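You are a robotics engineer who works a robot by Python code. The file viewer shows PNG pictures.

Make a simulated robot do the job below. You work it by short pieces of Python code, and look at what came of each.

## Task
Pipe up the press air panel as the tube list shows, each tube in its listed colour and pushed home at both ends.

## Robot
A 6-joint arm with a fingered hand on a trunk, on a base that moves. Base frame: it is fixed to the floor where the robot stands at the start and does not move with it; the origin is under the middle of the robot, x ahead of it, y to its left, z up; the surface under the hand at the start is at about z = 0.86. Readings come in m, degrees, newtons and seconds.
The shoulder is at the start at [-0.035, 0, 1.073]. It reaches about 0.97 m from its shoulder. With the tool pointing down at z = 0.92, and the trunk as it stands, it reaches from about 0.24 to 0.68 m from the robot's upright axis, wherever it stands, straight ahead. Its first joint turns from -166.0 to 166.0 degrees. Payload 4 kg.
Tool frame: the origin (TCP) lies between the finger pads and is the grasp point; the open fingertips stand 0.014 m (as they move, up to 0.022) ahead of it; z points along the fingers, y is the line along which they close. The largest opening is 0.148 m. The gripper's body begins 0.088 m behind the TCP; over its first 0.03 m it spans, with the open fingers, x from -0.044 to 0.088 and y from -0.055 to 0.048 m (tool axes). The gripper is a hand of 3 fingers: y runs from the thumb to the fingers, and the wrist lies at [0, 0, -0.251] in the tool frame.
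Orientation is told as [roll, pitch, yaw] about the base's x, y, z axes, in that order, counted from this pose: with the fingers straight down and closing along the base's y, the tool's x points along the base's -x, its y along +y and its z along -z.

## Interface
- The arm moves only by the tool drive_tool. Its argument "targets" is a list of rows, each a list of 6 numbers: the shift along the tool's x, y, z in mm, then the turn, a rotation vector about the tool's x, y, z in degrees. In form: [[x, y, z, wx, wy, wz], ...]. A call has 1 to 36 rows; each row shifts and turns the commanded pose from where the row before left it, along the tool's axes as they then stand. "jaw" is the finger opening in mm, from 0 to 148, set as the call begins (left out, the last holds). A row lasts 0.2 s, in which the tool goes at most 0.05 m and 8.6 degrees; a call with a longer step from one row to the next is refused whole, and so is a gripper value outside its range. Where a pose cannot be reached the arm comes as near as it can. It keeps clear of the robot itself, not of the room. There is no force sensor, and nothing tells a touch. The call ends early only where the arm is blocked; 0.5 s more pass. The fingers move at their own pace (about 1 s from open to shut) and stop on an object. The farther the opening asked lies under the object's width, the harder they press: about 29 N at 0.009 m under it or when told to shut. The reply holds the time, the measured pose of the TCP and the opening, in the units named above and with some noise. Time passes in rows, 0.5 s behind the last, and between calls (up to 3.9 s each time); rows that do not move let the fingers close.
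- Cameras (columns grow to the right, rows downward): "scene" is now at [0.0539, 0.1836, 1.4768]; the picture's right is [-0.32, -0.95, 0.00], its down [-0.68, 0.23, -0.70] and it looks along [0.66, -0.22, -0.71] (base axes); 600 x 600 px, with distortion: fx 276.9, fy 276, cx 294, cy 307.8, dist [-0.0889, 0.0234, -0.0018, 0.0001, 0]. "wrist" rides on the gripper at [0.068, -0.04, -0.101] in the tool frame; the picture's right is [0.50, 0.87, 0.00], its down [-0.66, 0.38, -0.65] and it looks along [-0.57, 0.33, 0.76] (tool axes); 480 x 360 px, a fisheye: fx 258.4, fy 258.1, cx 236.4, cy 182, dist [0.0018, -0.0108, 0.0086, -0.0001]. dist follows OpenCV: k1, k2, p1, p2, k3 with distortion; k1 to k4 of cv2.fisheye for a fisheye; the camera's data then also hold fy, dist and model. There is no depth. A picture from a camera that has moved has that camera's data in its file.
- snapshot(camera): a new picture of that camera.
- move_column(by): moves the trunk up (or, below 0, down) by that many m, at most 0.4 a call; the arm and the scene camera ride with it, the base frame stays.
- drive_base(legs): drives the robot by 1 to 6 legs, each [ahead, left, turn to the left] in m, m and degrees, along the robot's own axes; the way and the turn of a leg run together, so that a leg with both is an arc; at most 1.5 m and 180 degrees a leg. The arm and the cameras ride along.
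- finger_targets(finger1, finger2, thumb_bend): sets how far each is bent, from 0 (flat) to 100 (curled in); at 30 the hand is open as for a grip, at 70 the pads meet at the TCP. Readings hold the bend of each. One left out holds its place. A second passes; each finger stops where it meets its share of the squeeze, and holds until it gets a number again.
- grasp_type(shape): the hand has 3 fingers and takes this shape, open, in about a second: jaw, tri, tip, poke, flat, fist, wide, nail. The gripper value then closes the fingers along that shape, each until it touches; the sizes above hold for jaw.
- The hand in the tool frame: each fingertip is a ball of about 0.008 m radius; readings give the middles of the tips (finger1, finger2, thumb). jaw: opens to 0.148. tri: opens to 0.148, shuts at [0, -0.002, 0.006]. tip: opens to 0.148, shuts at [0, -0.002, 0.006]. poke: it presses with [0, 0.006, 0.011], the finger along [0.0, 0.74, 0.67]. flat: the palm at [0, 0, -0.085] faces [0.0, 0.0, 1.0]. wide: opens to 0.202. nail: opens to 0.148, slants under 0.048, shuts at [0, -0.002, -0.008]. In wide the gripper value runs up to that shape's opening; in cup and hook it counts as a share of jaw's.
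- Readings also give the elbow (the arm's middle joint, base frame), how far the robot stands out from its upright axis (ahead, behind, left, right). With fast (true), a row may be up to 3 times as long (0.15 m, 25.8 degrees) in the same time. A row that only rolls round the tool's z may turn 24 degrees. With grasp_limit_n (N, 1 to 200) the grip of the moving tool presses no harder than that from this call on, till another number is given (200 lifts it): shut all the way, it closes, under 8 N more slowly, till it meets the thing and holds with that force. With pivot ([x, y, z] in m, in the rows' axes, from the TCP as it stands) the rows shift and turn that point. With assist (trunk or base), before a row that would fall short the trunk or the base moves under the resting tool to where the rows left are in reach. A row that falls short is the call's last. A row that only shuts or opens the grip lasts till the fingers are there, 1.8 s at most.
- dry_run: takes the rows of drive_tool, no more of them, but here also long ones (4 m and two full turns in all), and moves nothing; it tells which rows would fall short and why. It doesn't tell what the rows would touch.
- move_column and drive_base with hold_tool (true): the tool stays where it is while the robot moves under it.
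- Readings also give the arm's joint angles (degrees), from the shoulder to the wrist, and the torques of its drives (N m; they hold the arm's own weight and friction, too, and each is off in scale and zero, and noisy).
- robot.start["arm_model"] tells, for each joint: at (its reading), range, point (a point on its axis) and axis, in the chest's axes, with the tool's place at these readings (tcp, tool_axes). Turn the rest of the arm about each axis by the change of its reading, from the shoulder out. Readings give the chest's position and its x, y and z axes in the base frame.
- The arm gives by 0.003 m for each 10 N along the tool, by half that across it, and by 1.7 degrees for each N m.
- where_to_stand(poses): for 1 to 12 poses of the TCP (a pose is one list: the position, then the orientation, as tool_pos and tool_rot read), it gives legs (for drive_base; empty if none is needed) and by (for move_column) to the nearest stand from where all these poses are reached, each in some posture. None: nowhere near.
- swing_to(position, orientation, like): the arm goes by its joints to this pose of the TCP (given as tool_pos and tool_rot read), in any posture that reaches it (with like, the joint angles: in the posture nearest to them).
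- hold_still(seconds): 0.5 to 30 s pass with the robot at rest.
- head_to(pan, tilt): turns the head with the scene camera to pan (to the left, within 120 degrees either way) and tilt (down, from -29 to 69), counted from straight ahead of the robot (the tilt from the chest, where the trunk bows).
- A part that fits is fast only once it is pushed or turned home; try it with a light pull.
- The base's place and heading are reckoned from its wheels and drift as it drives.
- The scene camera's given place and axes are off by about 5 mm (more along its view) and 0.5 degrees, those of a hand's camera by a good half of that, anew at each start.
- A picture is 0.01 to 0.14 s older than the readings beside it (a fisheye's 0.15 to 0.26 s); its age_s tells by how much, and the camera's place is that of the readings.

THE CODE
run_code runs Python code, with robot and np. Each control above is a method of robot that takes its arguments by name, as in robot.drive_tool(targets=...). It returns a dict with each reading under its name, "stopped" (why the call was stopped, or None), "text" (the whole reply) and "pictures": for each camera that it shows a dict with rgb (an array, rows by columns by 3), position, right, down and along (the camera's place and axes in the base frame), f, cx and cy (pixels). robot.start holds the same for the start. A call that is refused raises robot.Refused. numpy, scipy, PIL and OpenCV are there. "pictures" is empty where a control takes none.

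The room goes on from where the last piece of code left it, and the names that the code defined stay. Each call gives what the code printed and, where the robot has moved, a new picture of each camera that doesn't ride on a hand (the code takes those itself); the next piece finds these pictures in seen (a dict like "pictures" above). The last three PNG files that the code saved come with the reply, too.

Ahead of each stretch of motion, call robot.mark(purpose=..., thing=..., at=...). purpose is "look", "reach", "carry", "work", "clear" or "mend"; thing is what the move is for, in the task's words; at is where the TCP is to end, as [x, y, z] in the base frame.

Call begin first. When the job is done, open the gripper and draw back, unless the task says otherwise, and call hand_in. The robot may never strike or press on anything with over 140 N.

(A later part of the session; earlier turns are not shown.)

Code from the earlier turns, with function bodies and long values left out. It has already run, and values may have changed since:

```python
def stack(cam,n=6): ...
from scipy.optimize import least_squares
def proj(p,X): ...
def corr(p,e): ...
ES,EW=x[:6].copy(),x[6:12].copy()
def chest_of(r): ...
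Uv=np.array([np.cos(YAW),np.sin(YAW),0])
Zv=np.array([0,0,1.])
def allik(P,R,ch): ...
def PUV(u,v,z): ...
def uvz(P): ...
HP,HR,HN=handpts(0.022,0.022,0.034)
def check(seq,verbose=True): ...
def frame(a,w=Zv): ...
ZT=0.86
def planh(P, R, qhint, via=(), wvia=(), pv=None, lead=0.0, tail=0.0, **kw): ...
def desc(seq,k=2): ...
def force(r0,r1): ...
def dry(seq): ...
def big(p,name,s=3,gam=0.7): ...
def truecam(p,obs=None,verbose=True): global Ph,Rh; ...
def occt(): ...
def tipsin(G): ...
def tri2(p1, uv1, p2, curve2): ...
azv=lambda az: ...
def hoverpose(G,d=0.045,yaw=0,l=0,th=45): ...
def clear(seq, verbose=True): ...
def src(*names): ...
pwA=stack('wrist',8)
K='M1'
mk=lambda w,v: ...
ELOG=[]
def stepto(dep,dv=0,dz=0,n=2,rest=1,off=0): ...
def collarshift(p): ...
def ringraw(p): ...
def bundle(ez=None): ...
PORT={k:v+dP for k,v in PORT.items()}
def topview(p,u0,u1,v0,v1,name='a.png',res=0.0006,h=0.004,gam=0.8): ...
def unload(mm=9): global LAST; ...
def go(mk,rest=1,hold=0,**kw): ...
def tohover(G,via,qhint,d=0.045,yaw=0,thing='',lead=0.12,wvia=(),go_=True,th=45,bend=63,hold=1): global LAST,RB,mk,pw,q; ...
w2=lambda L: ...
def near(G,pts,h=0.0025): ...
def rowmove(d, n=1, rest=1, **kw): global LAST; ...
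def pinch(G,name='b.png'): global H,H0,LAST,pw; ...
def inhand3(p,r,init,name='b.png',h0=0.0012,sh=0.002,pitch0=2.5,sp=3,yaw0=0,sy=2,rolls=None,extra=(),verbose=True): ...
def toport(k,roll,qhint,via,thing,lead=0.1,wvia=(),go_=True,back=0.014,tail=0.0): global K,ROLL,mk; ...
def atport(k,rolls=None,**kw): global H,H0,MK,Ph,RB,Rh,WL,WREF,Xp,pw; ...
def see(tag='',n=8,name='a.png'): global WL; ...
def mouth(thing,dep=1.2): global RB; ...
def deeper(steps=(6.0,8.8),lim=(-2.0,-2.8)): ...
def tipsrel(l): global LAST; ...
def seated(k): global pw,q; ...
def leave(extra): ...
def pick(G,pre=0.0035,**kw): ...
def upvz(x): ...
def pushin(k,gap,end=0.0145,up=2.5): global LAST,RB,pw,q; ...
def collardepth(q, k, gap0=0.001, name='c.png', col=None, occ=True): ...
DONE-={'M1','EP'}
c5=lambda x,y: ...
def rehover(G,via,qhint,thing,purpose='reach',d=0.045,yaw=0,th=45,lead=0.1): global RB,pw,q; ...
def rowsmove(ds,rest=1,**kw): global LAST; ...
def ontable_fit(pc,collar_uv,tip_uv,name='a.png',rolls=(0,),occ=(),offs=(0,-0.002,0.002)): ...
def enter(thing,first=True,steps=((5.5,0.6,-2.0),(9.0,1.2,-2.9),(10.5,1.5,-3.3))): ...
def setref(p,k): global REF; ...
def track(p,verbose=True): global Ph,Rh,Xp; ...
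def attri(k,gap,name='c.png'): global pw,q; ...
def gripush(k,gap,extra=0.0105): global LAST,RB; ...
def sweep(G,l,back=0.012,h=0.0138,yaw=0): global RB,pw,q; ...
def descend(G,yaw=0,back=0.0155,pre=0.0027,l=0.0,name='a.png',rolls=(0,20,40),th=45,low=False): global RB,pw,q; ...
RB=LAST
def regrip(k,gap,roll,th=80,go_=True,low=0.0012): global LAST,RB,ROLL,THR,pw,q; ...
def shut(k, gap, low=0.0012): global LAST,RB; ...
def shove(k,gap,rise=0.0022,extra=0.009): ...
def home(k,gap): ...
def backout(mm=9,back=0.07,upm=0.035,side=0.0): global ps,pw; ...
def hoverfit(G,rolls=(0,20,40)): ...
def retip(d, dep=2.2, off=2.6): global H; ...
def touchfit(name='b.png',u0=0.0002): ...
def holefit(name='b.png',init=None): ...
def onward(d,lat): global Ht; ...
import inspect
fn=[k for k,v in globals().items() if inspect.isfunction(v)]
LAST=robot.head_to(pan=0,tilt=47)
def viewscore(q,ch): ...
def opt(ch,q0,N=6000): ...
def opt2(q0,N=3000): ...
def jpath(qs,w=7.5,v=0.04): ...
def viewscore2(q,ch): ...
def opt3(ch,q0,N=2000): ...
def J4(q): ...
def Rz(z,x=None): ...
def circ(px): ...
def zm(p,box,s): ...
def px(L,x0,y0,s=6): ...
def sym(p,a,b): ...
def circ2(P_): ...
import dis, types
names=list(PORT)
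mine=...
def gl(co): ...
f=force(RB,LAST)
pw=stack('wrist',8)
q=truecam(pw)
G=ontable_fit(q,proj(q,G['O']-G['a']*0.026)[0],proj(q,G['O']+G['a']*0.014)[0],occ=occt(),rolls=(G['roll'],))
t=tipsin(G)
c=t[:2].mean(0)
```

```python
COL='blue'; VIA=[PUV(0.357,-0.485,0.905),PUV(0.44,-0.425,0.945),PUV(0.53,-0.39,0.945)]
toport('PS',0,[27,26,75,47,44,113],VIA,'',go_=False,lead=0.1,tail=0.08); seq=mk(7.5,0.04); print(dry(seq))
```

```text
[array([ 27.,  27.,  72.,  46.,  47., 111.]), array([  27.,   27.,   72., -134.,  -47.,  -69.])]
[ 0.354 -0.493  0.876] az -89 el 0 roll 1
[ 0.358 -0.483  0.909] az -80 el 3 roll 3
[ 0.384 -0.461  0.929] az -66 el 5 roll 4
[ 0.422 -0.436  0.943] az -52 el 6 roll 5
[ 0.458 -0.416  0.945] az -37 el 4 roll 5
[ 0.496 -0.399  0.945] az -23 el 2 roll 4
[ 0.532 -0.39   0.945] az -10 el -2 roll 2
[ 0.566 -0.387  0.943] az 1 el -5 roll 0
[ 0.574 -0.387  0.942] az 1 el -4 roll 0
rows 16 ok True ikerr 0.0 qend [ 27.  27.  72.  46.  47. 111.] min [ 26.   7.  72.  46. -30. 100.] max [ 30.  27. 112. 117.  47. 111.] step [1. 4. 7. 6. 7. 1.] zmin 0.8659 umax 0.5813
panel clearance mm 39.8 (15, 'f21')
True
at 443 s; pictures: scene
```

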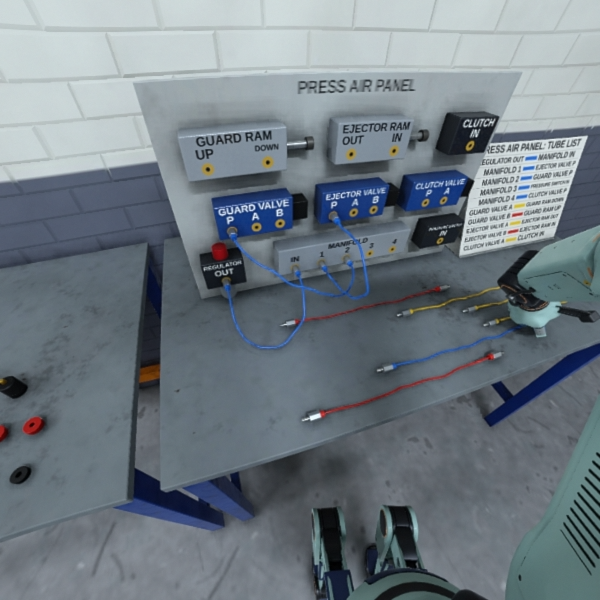

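```python
TH='blue tube MANIFOLD 3 - PRESSURE SWITCH IN'
e=toport('PS',0,[27,26,75,47,44,113],VIA,TH,lead=0.1,tail=0.08)
```

```text
t 446.6 err mm [-0.7 -0.9  1. ] deg 0.19 q [27.5, 26.8, 0.0, 72.7, 46.6, 46.8, 110.8]
446.6 fingers [67.0, 68.0, 100.0] [[0.0137, 0.0035, 0.0063], [-0.0118, 0.0012, 0.0051], [0.0005, 0.0287, -0.0383]] 0.0378
pinch in plug frame mm [-13.7   0.   -0.2] yaw,pitch [1. 4.] roll 40 tip(G) [31.5 -0.5  6.3] rms 4.25
  PS [-1.6  0.5] q 0.034 r 9.62 True
rings ['PS'] cam shift uvz mm [-0.6  1.   0.3] res px [-0.01  0.02]
tip-port uvz mm [-17.4  -2.1   3.3] yaw,pitch [ 1.7 -0.4]
patches ['PS', 'EA', 'EB', 'CP', 'PSl', 't0', 't1', 't2']
at 447 s; pictures: scene, b.png, w.png
```

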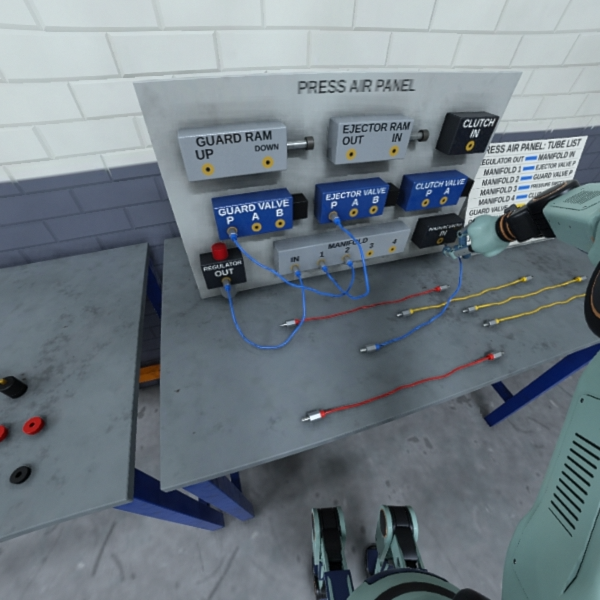

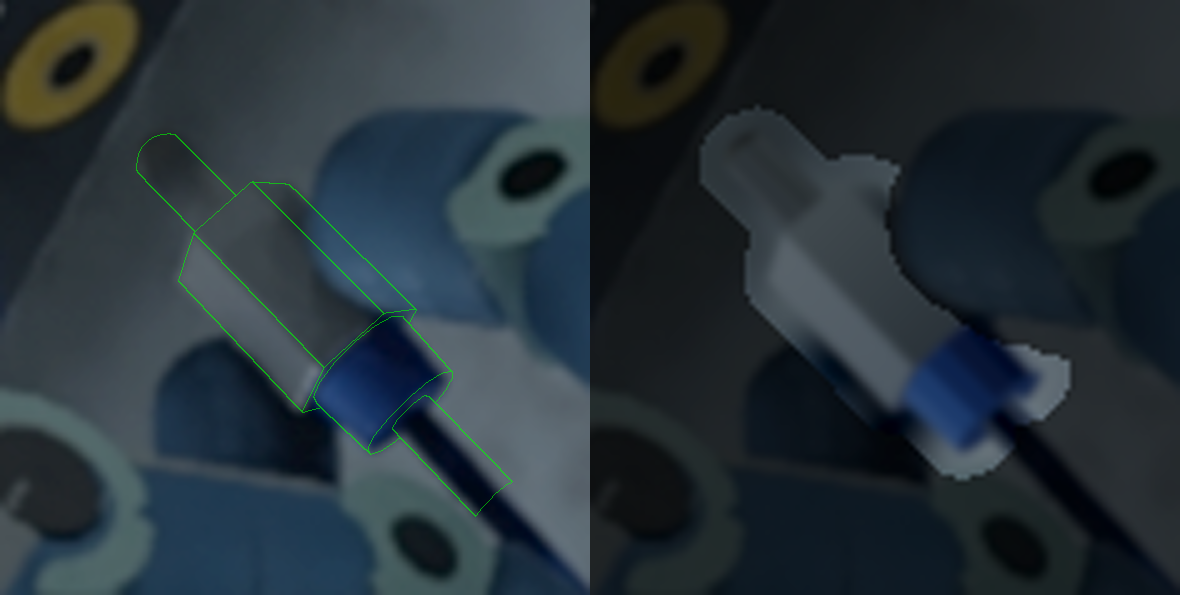

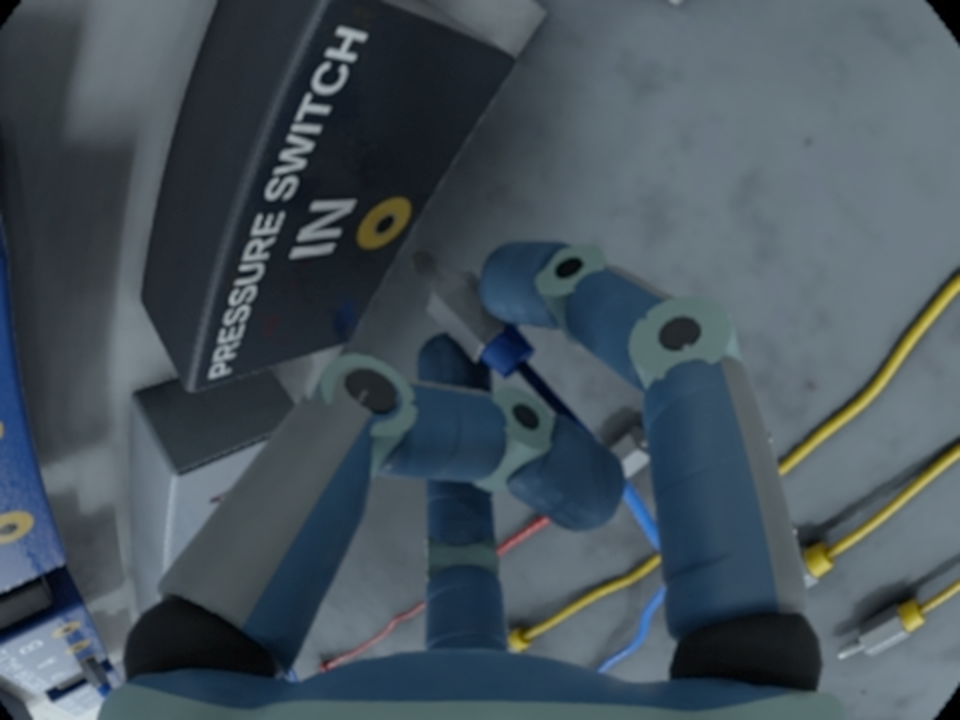

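```python
STP=((5,.5,-1.8),(8.5,1.1,-2.7),(10.3,1.4,-3.2))
dep=enter('plug into PRESSURE SWITCH IN',steps=STP); print(dep)
```

```text
t 447.9 err mm [-2.1 -1.2 -0.4] deg 0.26 q [25.6, 28.2, 0.0, 70.7, 45.3, 44.9, 114.1]
mouth hand [0.8 0.3 0.6] collar shift fwd,side [-0.2 -0.1] cc 0.996 depth 0.6 F [ 1.3  1.  -0.6]
t 448.8 err mm [ 0.1  0.6 -0.7] deg 0.0 q [25.4, 28.8, 0.0, 69.7, 44.8, 45.0, 114.8]
5 hand [4.1 0.1 0.1] collar shift fwd,side [-1.  -0.6] cc 0.989 depth 3.0 F [ 4.2  0.9 -0.4]
t 449.7 err mm [-0.5 -0.2  0.8] deg 0.1 q [25.2, 29.3, 0.0, 68.5, 44.2, 45.4, 115.7]
8.5 hand [ 8.6 -0.2  1.4] collar shift fwd,side [-2.1 -0.8] cc 0.983 depth 6.4 F [ 5.5  1.1 -0.2]
6.424734231449506
at 450 s; pictures: scene, a.png
```

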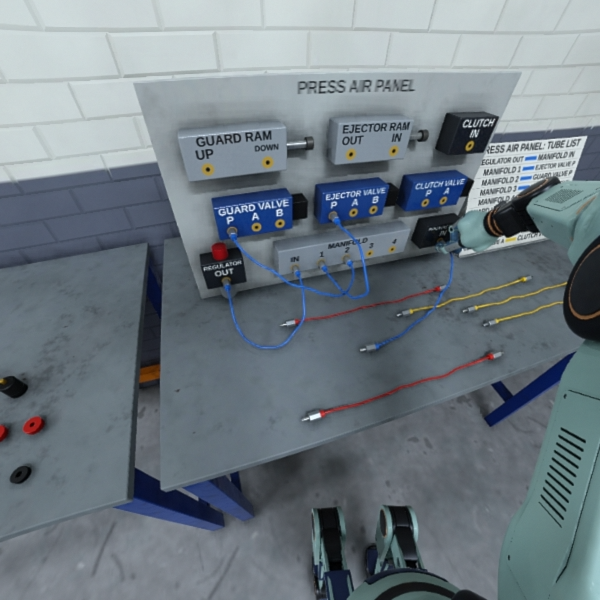

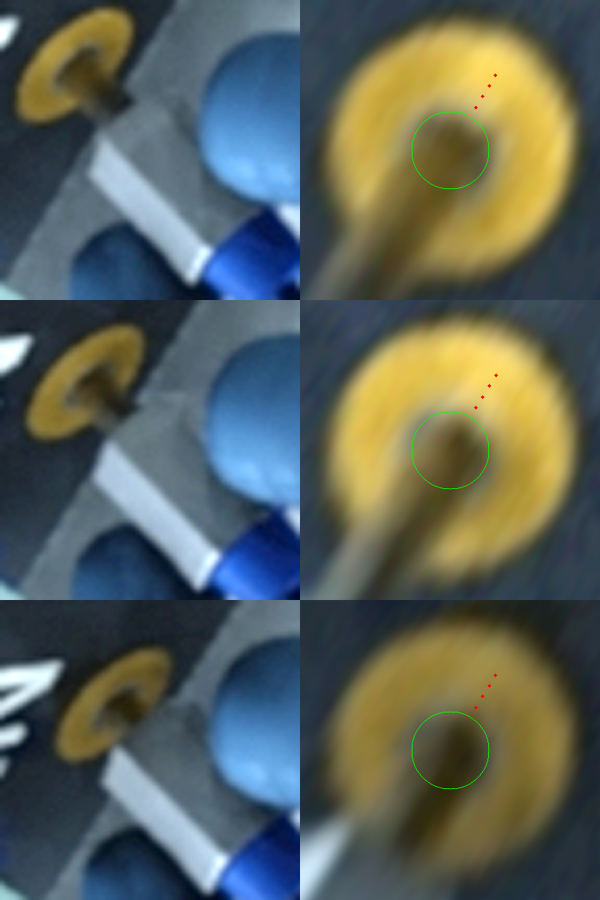

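```python
GAP=0.014-dep*1e-3; regrip(K,GAP,0,th=80); big(pw,'w.png',2)
```

```text
t 453.6 err mm [0.1 0.9 0.3] deg 0.36 q [31.5, 30.1, 0.0, 96.4, 119.5, 58.8, 41.2]
rings ['M3', 'M4', 'EB', 'CP', 'CA'] true-read uvz mm [-1.1 -0.8 -0.2] deg 0.35
P3 [-37.5   1.2  -0.9]
at 454 s; pictures: scene, c.png, w.png
```

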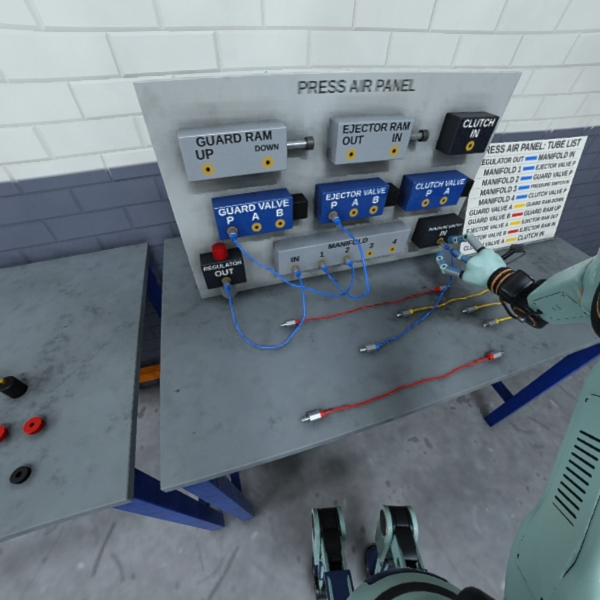

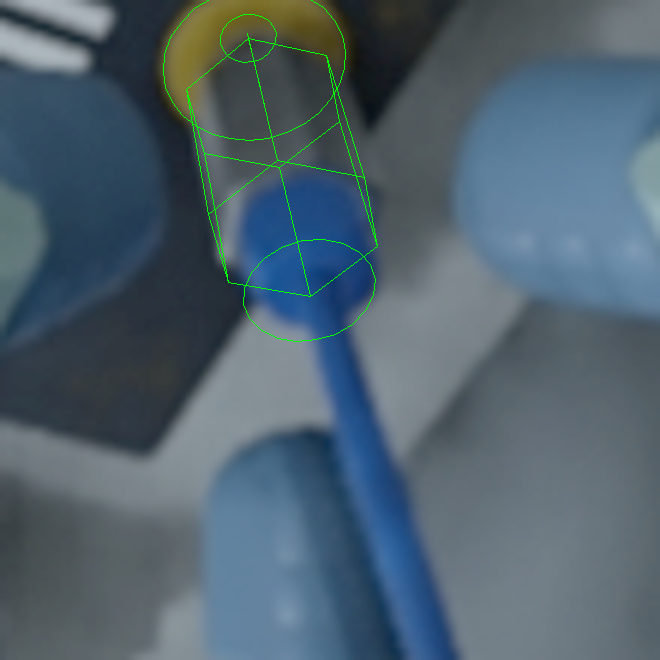

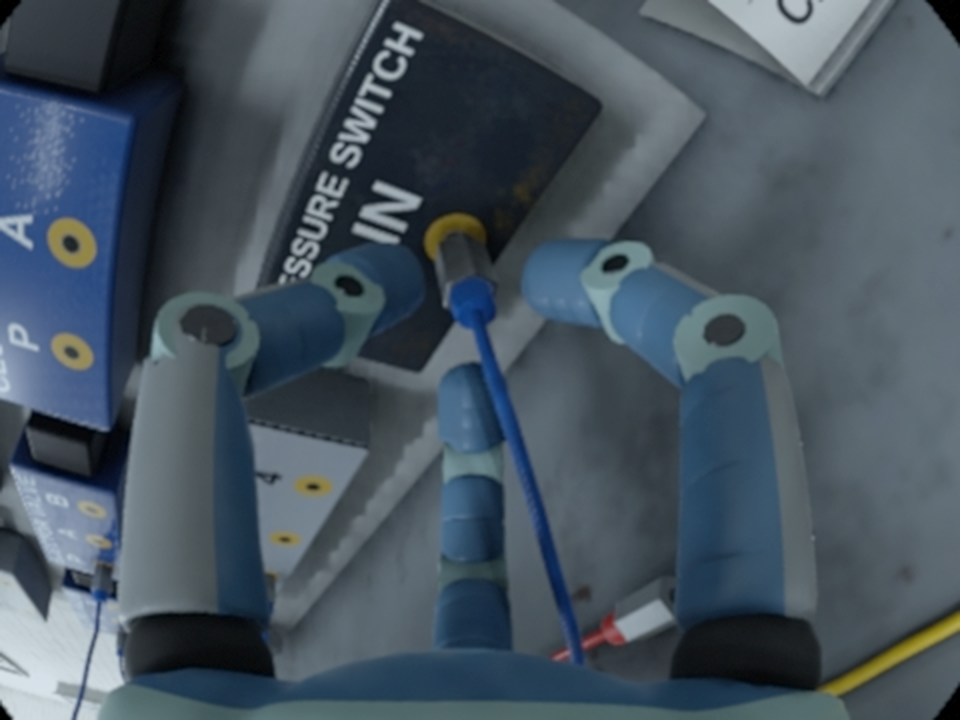

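```python
GAP=0.0068; f=home(K,GAP); cd=collardepth(q,K,name='a.png')
```

```text
trim [ 0.9 -1.2 -0.3]
454.9 jaw [68.0, 68.0, 69.0] [[0.01, 0.0067, 0.0073], [-0.0105, 0.0057, 0.0074], [0.0002, -0.0114, 0.0055]] 0.0037
F [0.9 0.4 0.5] P3 [-37.    0.5  -1.2] tips u [-37.  -36.6 -35.6]
456.4 jaw [70.0, 70.0, 69.0] [[0.0079, 0.0047, 0.0047], [-0.0076, 0.005, 0.005], [-0.0005, -0.007, 0.0052]] 0.0049
F [24.3 -2.3 -0.6] P3 [-31.4  -0.5   1.7] tips u [-33.5 -33.2 -30.9]
PS gap mm 0.0 off [-0.1 -0. ] rms 5.2
at 456 s; pictures: scene, b.png, c.png, a.png
```

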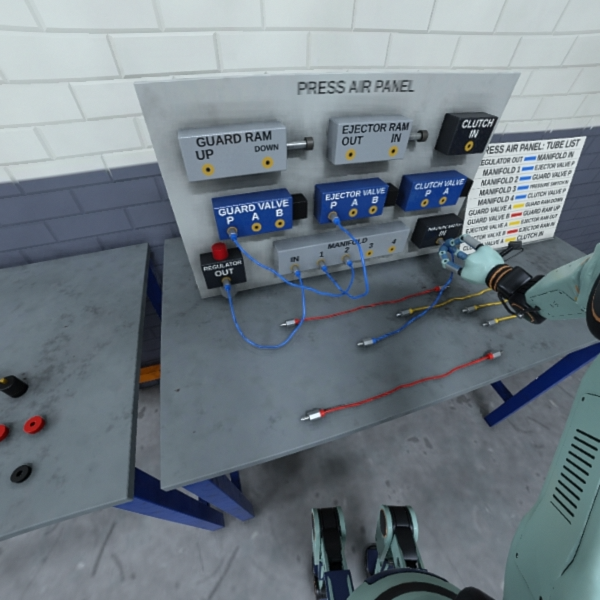

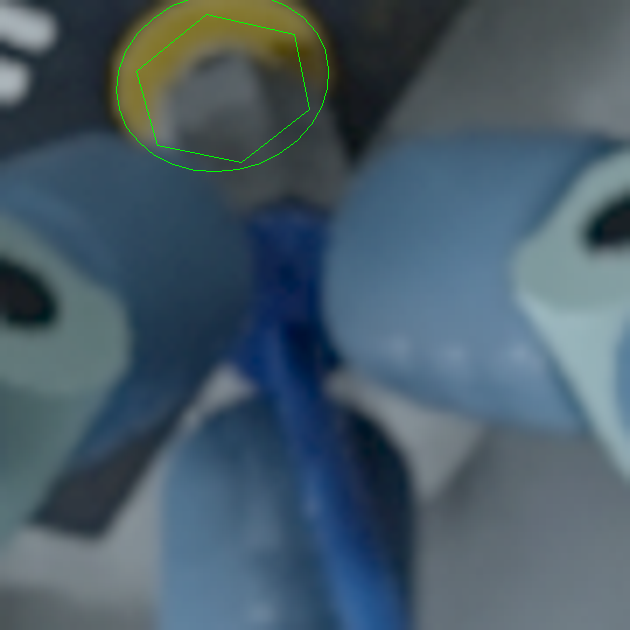

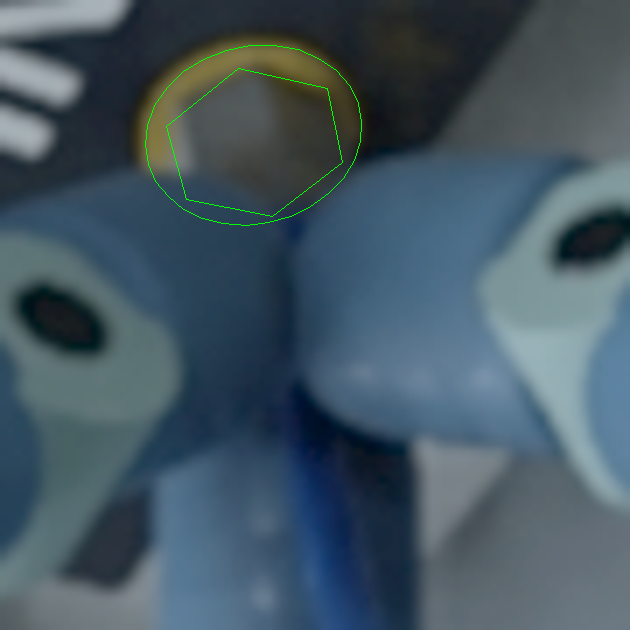

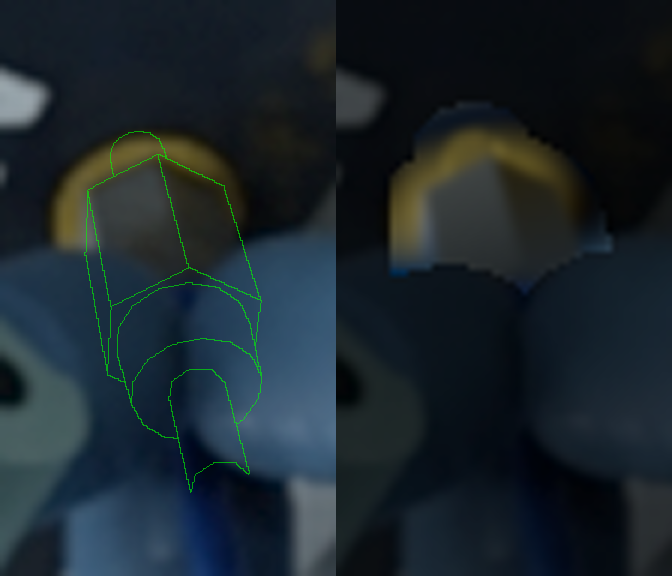

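```python
DONE.add('PS'); ps=stack('scene',8); topview(ps,0.28,0.62,-0.45,0.12,'c.png',res=0.0005)
pcs=corr(ps,ES); G=ontable_fit(pcs,(372,341.5),(357,344),rolls=(0,30)); ch=chest_of(LAST); print(allik(*hoverpose(G),ch))
```

```text
O uvz [ 0.4208 -0.0686  0.8683] az 86.8 init az 83.7 roll 17 rms 4.8
[array([18., 20., 93., 40., 86., 43.]), array([  18.,   20.,   93., -140.,  -86., -137.])]
at 456 s; pictures: c.png, a.png
```

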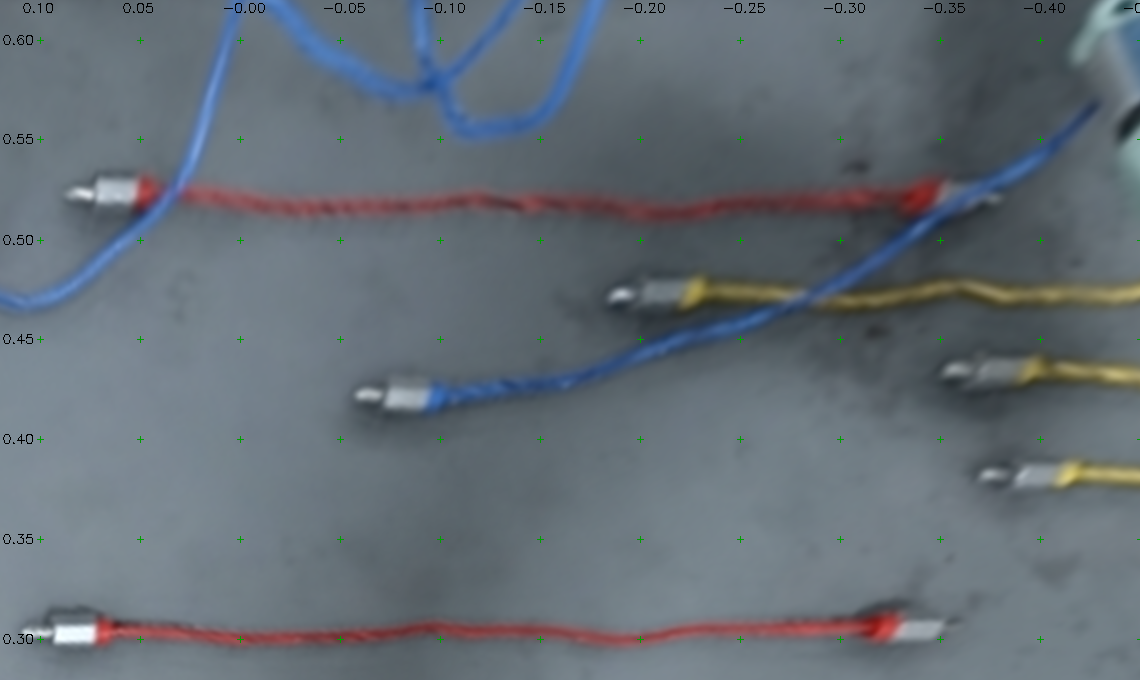

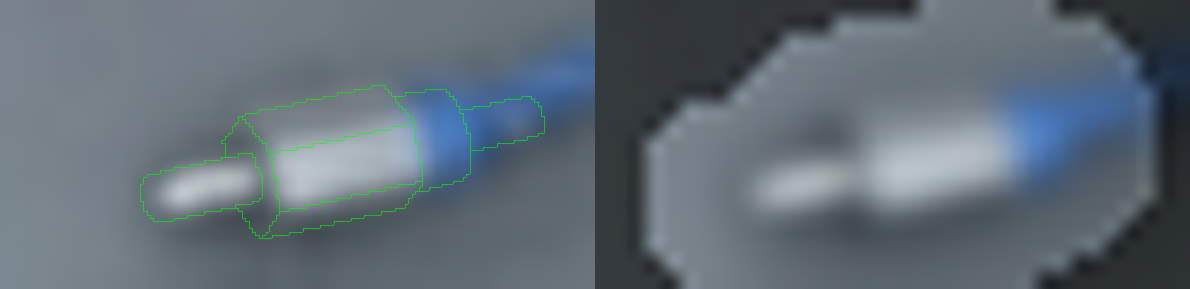

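```python
unload(9)
G=dict(O=G['O']-G['a']*0.004,a=azv(88),roll=20); qh=[18,20,93,40,86,43]
VIA=leave([PUV(0.45,-0.28,1.0)]); Ph_,Rh_=hoverpose(G,0.12); Ph_=Ph_-Uv*0.02
mk=lambda w,v: planh(Ph_,Rh_,np.array(qh,float),via=VIA,lead=0.2,w=w,v=v); seq=mk(7.5,0.04); desc(seq); ok=check(seq); clear(seq)
if ok:
    robot.mark(purpose='reach',thing=TH,at=hoverpose(G,0)[0].tolist()); go(mk,rest=0,hold=1,jaw=34)
    LAST=robot.finger_targets(finger1=63,finger2=63,thumb_bend=100); RB=LAST; pw=stack('wrist',8); big(pw,'w.png',2); q=truecam(pw); ps=stack('scene',6); big(ps,'s.png',2)
```

```text
unloaded F [ 4.5  0.7 -0.1]
[ 0.578 -0.386  0.939] az -1 el 34 roll 1
[ 0.53  -0.387  0.962] az 3 el 33 roll -3
[ 0.497 -0.361  0.981] az 19 el 28 roll -9
[ 0.471 -0.318  0.995] az 33 el 23 roll -13
[ 0.449 -0.279  1.   ] az 46 el 16 roll -15
[ 0.431 -0.246  0.995] az 58 el 10 roll -13
[ 0.416 -0.214  0.984] az 70 el 4 roll -9
[ 0.403 -0.184  0.967] az 82 el 1 roll -3
[ 0.397 -0.17   0.958] az 88 el 0 roll 0
[ 0.397 -0.17   0.958] az 88 el 0 roll 0
rows 17 ok True ikerr 0.0 qend [26. 19. 85. 38. 98. 42.] min [26. 15. 85. 38. 58. 42.] max [ 42.  30. 102. 119.  98.  42.] step [3. 4. 5. 8. 4. 0.] zmin 0.9173 umax 0.5862
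panel clearance mm 50.7 (0, 't2')
t 461.7 err mm [ 0.6 -0.6 -1. ] deg 0.18 q [25.5, 19.6, 0.0, 84.4, 37.5, 97.6, 42.5]
rings [] true-read uvz mm [ 0.5 -1.3 -0.8] deg 0.19
at 463 s; pictures: scene, w.png, s.png
```

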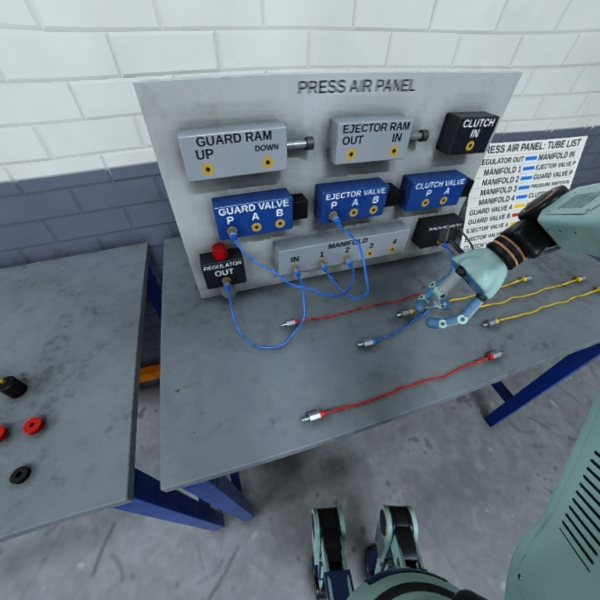

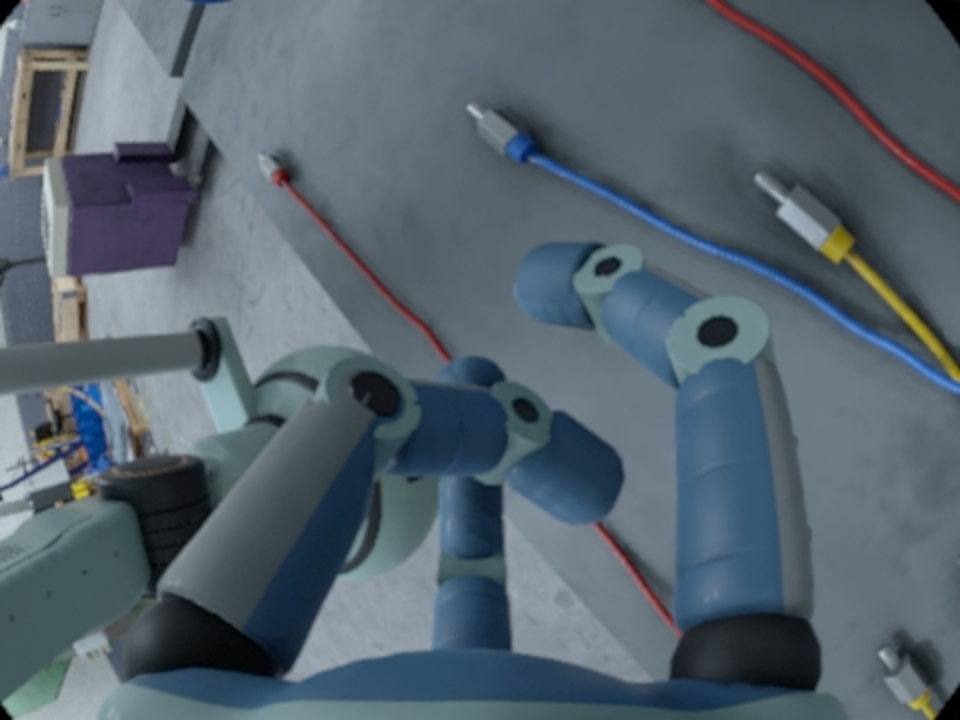

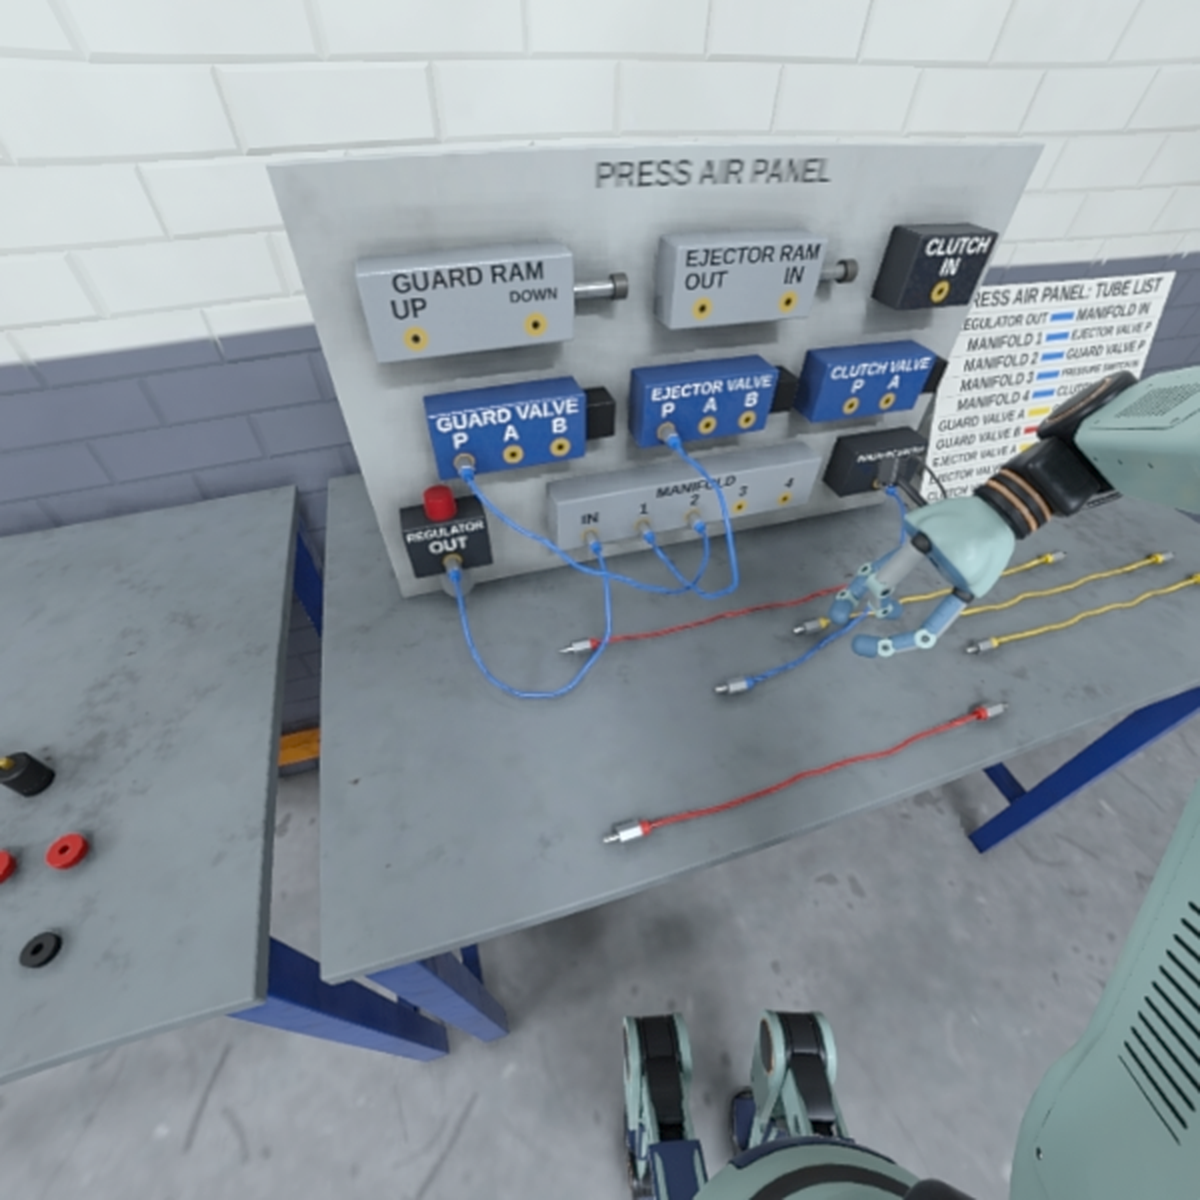

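```python
pcs=corr(ps,ES); CUR2=np.array([(674,442),(692,460),(712,480),(724,505),(730,540),(736,572),(733,590),(715,596),(695,588),(672,566),(650,538)])/2
print([ (uvz(x[:3]).round(3),round(x[3],4)) for x in tri2(q,np.array([[105,0.5]]),pcs,CUR2)])
print([(i,l[0],round(l[2]['time'])) for i,l in enumerate(ELOG)][-14:])
i_=[i for i,l in enumerate(ELOG) if l[2]['time']<414][-1]; big(ELOG[i_][1],'a.png',2); big(pwA,'b.png',2); print(uvz(pwA['position']))
```

```text
[(array([ 0.436, -0.045,  1.001]), np.float64(0.0001))]
[(18, '3.0', 338), (19, '6.0', 339), (20, '9.0', 340), (21, 'mouth', 376), (22, '5.0', 377), (23, '8.5', 378), (24, 'mouth', 403), (25, 'retip', 405), (26, 'slide', 406), (27, 'in', 407), (28, 'on', 408), (29, 'mouth', 448), (30, '5', 449), (31, '8.5', 450)]
[ 0.5378 -0.1159  1.0066]
at 463 s; pictures: a.png, b.png
```

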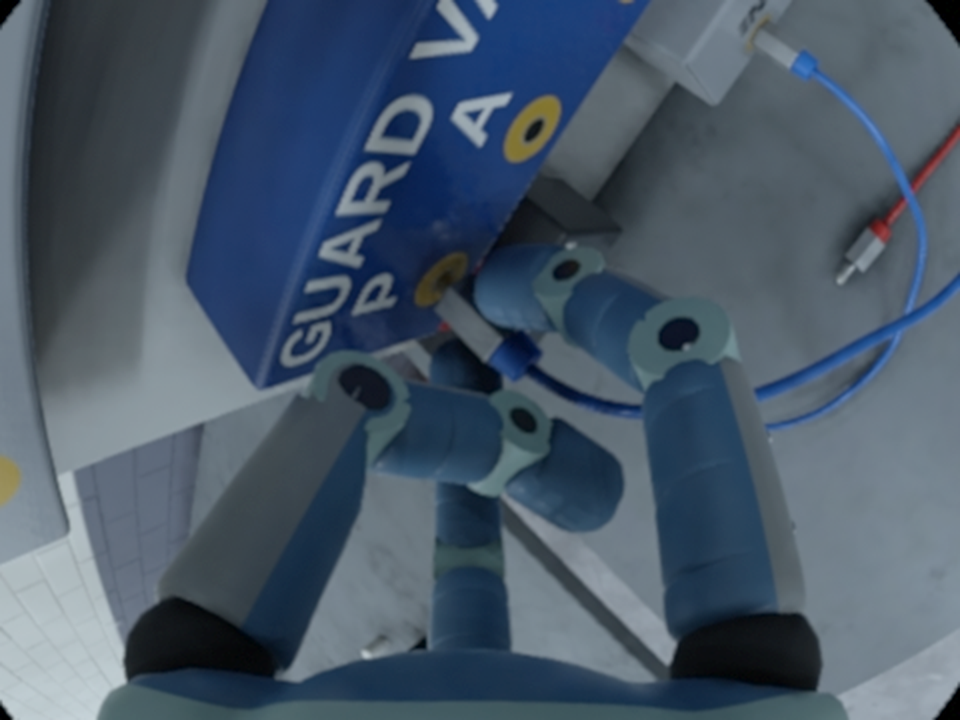

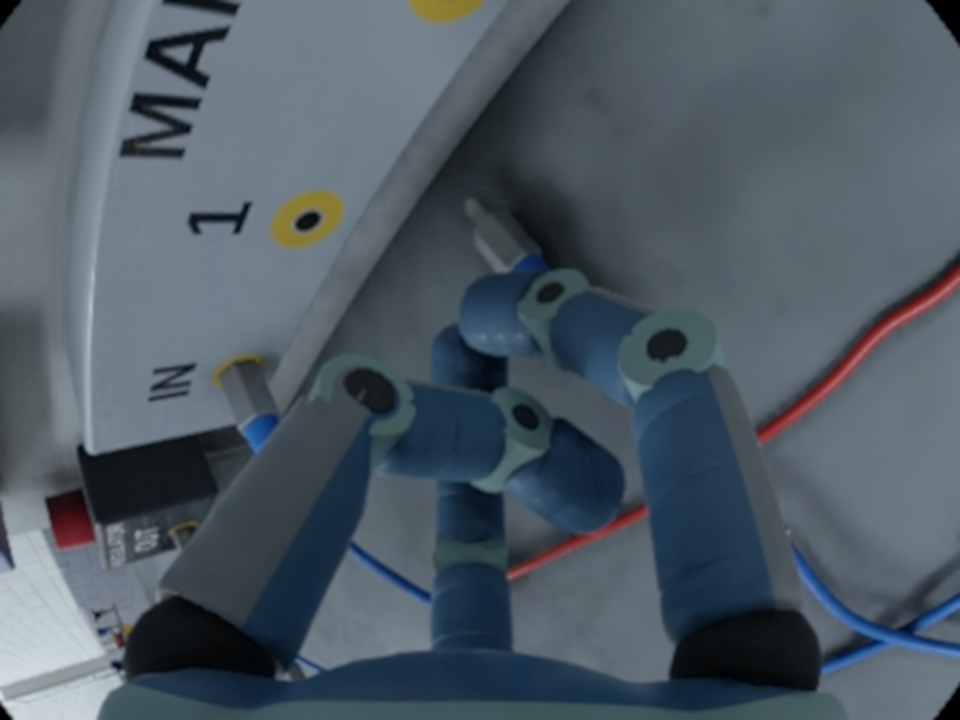

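```python
LOOPS={}
def resamp(c,n):
    c=np.array(c,float); s=np.r_[0,np.cumsum(np.linalg.norm(np.diff(c,axis=0),axis=1))]; t=np.linspace(0,s[-1],n); return np.stack([np.interp(t,s,c[:,i]) for i in range(c.shape[1])],1)
def fitloop(k1,k2,obs,Lt=0.385,N=20,endB=None):
    A=PORT[k1]-Uv*0.031; B=(PORT[k2]-Uv*0.031) if endB is None else endB; t=np.linspace(0,1,N+1); h=Lt/N
    dd=np.linalg.norm(A-B); X0=A+(B-A)*(3*t**2-2*t**3)[:,None]-Uv*(np.sin(np.pi*t)*0.45*np.sqrt(max(Lt**2-dd**2,1e-4)))[:,None]; X0=resamp(X0,N+1)
    cs=[(c,resamp(cu,150)) for c,cu in obs]
    def f(x):
        X=np.r_[[A],x.reshape(-1,3),[B]]; E=np.r_[[A+Uv*h],X]
        if endB is None: E=np.r_[E,[B+Uv*h]]
        r=[(np.linalg.norm(np.diff(X,axis=0),axis=1)-h)/0.0006,(np.diff(E,2,axis=0)/0.004).ravel(),np.maximum(0,ZT+0.003-X[:,2])/0.0005]
        for c,cu in cs:
            U=resamp(proj(c,X),160); D=np.linalg.norm(cu[::6,None]-U[None],axis=2); r.append(D.min(1)/1.5)
        return np.concatenate(r)
    x=least_squares(f,X0[1:-1].ravel(),max_nfev=60).x; X=np.r_[[A],x.reshape(-1,3),[B]]; LOOPS[k1+'-'+k2]=resamp(X,60); return X
def loopclear(seq,verbose=True,skip=()):
    out={}
    for nm,X in LOOPS.items():
        if nm in skip: continue
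        m=9
        for i,(P,R) in enumerate(seq):
            D=np.linalg.norm((P+HD@R.T)[:,None]-X[None],axis=2)-HDR[:,None]-0.002
            if D.min()<m: m=D.min(); a_,b_=np.unravel_index(D.argmin(),D.shape); who=(i,HDN[a_],uvz(X[b_]).round(3).tolist())
        out[nm]=m
        if verbose and m<0.04: print('loop',nm,round(m*1000),'mm',who)
    return min(out.values())
HD=[];HDR=[];HDN=[]
for j in range(3):
    for i in range(3):
        for f_ in (0,0.33,0.66): HD.append(HP[4*j+i]*(1-f_)+HP[4*j+i+1]*f_); HDR.append(HR[4*j+i]); HDN.append(('f1','f2','thumb')[j])
    HD.append(HP[4*j+3]); HDR.append(0.008); HDN.append(('f1','f2','thumb')[j])
for z_,r_ in ((-0.12,0.046),(-0.15,0.042),(-0.18,0.036),(-0.215,0.04),(-0.25,0.05)): HD.append([0,0,z_]); HDR.append(r_); HDN.append('body')
cc_=HP[12:20].mean(0); HD+= [cc_,cc_*0.6+np.array([0,0,-0.13])*0.4]; HDR+=[0.024,0.012]; HDN+=['cam','camarm']
HD=np.array(HD,float); HDR=np.array(HDR)
X2=fitloop('EP','M1',[(pcs,CUR2),(q,[(100,0.3),(110,0.5)])]); X3=fitloop('M2','GP',[(pcs,np.array([(700,525),(707,545),(703,570),(690,588),(665,593),(620,578),(560,556),(510,525),(470,475)])/2)])
X1=fitloop('REG','MIN',[(pcs,np.array([(457,578),(462,620),(475,660),(500,686),(540,696),(575,684),(602,648),(608,600),(598,550)])/2)])
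for X in (X1,X2,X3): print(np.array([uvz(x) for x in X[::2]]).round(3).T)
G=hoverfit(G)
for d in (0.045,0.02,0): print(d,loopclear([hoverpose(G,d)]))
```

```text
[[0.59  0.552 0.515 0.479 0.453 0.443 0.456 0.482 0.516 0.552 0.59 ]
 [0.183 0.184 0.184 0.174 0.149 0.112 0.077 0.051 0.035 0.027 0.023]
 [0.942 0.937 0.928 0.916 0.907 0.903 0.908 0.917 0.928 0.937 0.942]]
[[ 0.59   0.552  0.513  0.476  0.446  0.438  0.452  0.481  0.517  0.553  0.59 ]
 [-0.059 -0.06  -0.06  -0.056 -0.053 -0.055 -0.062 -0.07  -0.063 -0.051 -0.042]
 [ 1.062  1.066  1.069  1.061  1.039  1.002  0.968  0.944  0.933  0.937  0.942]]
[[ 0.59   0.553  0.522  0.497  0.486  0.488  0.496  0.508  0.528  0.556  0.59 ]
 [-0.107 -0.096 -0.074 -0.045 -0.012  0.021  0.054  0.087  0.115  0.136  0.151]
 [ 0.942  0.942  0.944  0.951  0.966  0.986  1.004  1.021  1.038  1.054  1.062]]
O uvz [ 0.4217 -0.0699  0.8687] az 87.9 init az 88.0 roll 77 rms 4.4
tips in plug frame (fwd,left,up) [[-102.0, 1.9, 87.7], [-102.1, 37.4, 87.9]] hand yaw vs plug 0.0
0.045 0.056357803366394586
0.02 0.045233825365118996
0 0.04069226226230023
at 463 s; pictures: a.png
```

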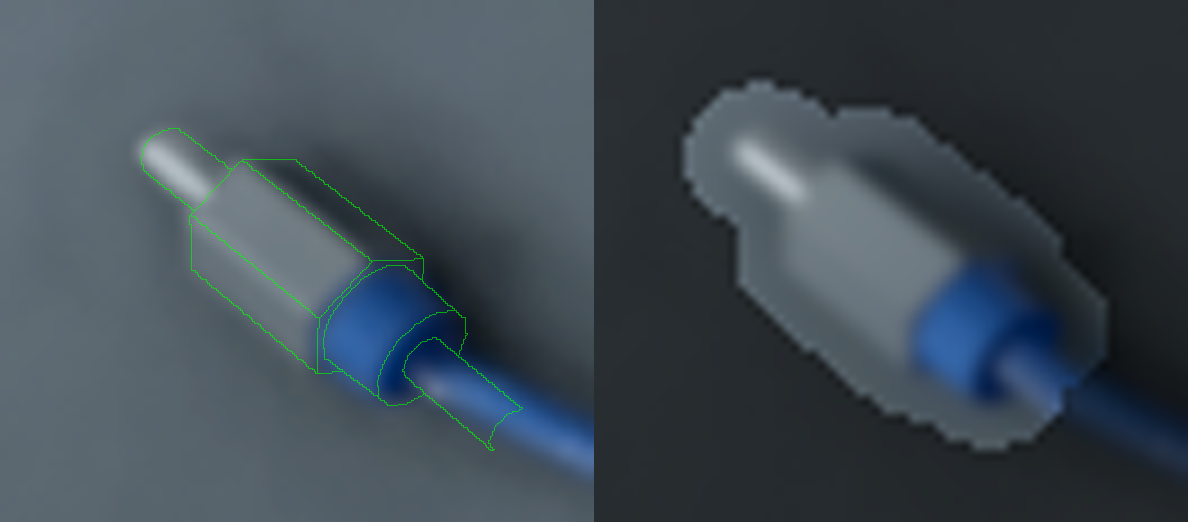

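```python
G=pick(G,pre=0.0035)
```

```text
t 466.1 err mm [1.1 0.2 2.4] deg 0.09 q [15.0, 20.3, 0.0, 97.9, 41.4, 80.4, 41.0]
bench force [-0.3  2.1 -4.9]
rings [] true-read uvz mm [-0.6  0.3 -0.5] deg 0.25
O uvz [ 0.4219 -0.0685  0.8686] az 87.9 init az 88.9 roll 76 rms 5.9
tips in plug frame (fwd,left,up) [[-15.3, -18.2, 0.2], [-15.6, 17.8, -0.7]] hand yaw vs plug 0.0
467.2 fingers [66.0, 67.0, 100.0] [[0.014, 0.0058, 0.0058], [-0.0131, 0.0054, 0.0054], [0.0001, 0.0282, -0.0384]] 0.0358
468.1 fingers [67.0, 68.0, 100.0] [[0.0142, 0.003, 0.0062], [-0.0136, 0.0017, 0.0047], [0.0001, 0.0282, -0.0384]] 0.0374
pinch in plug frame mm [-16.6  -0.5   2. ] yaw,pitch [-2.1  4.9] roll 15 tip(G) [34.3 -0.9  5. ] rms 6.07
at 468 s; pictures: scene, a.png, b.png
```

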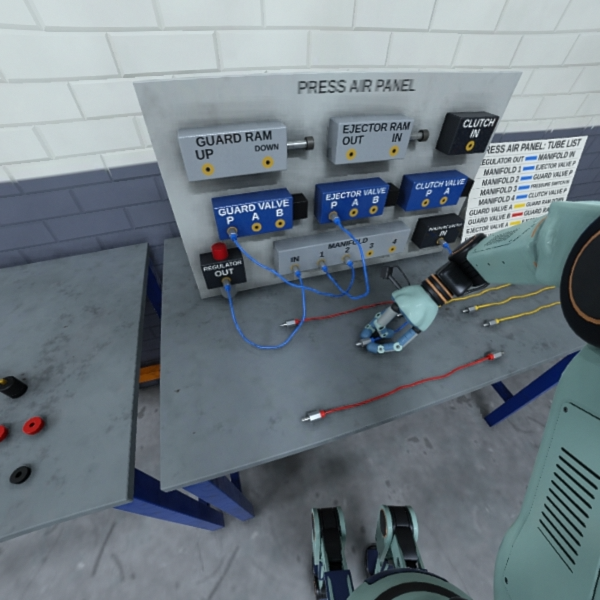

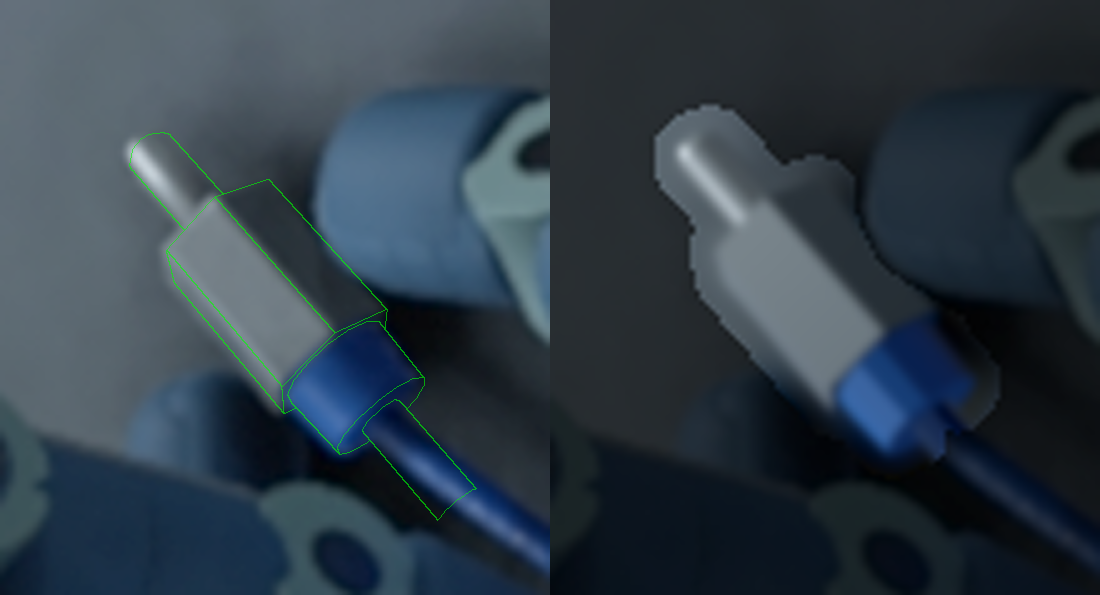

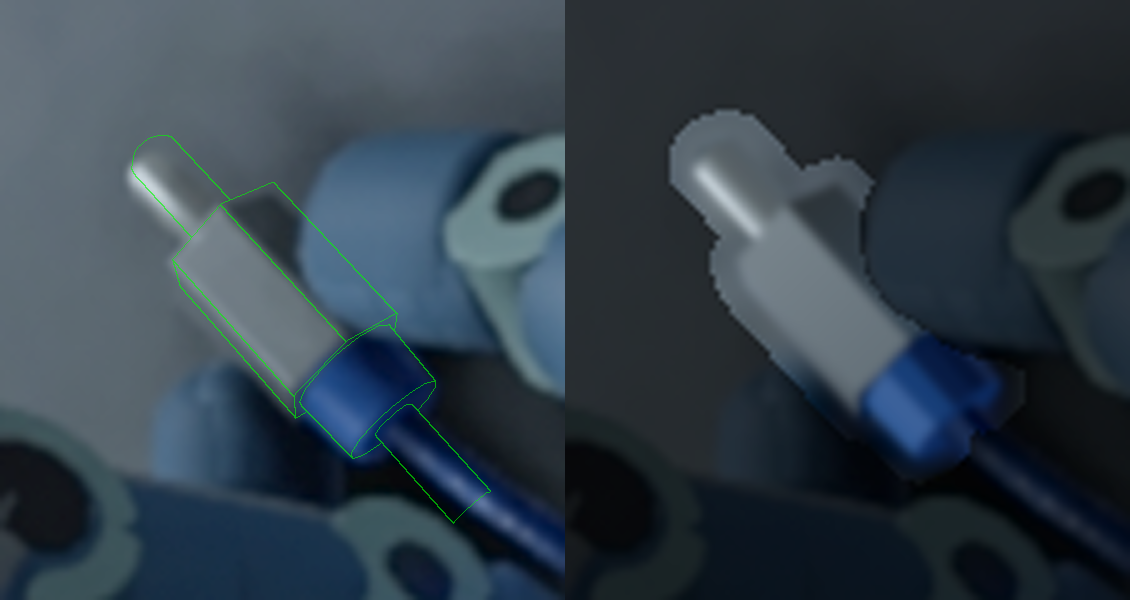

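```python
VIA=[PUV(0.422,-0.10,0.902),PUV(0.455,-0.155,0.938),PUV(0.52,-0.173,0.945)]; qh=[10,20,85,52,21,114]
toport('M3',0,qh,VIA,'',go_=False,lead=0.08,tail=0.1); seq=mk(7.5,0.04); m=loopclear(seq); print(m)
if m>0.008: e=toport('M3',0,qh,VIA,TH,lead=0.08,tail=0.1)
```

```text
[array([  7.,   9., 101.,  42.,  27., 123.]), array([   7.,    9.,  101., -138.,  -27.,  -57.])]
[ 0.42  -0.085  0.877] az 88 el -1 roll -1
[ 0.421 -0.097  0.898] az 78 el -6 roll 0
[ 0.427 -0.116  0.915] az 64 el -11 roll -1
[ 0.439 -0.142  0.93 ] az 50 el -13 roll -3
[ 0.462 -0.157  0.939] az 36 el -14 roll -4
[ 0.496 -0.167  0.944] az 22 el -11 roll -4
[ 0.529 -0.175  0.945] az 9 el -8 roll -2
[ 0.565 -0.174  0.942] az 2 el -5 roll 0
[ 0.572 -0.172  0.94 ] az 2 el -5 roll 0
rows 16 ok True ikerr 0.0 qend [  7.   9. 101.  42.  27. 123.] min [ 7.  3. 98. 41. 27. 41.] max [ 18.  20. 106.  42.  80. 123.] step [2. 3. 2. 0. 5. 7.] zmin 0.8673 umax 0.5801
panel clearance mm 41.0 (15, 'f21')
loop EP-M1 38 mm (2, 'thumb', [0.451, -0.061, 0.97])
loop M2-GP 33 mm (15, 'f2', [0.565, -0.1, 0.942])
0.032673353226809684
t 472.2 err mm [-0.8 -0.4 -1.4] deg 0.27 q [6.7, 8.8, 0.0, 100.7, 41.0, 26.9, 123.3]
472.2 fingers [71.0, 72.0, 100.0] [[0.0067, 0.0032, 0.0028], [-0.0049, 0.0015, 0.0018], [0.0001, 0.0282, -0.0384]] 0.0339
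pinch in plug frame mm [-17.9  -0.4   2.7] yaw,pitch [-0.3  0.3] roll 32 tip(G) [33.4 -0.6  4.1] rms 3.7
  M3 [ 0.6 -0.7] q 0.034 r 9.67 True
rings ['M3', 'M4'] cam shift uvz mm [ 0.6  0.  -0.2] res px [ 0.02 -0.02 -0.02  0.01]
tip-port uvz mm [-15.5  -1.1  -1.9] yaw,pitch [ 1.5 -4.7]
patches ['M3', 'M4', 'GA', 'GB', 'M2l', 'M3l', 't6', 't7', 't8', 't9']
at 472 s; pictures: scene, b.png, w.png
```

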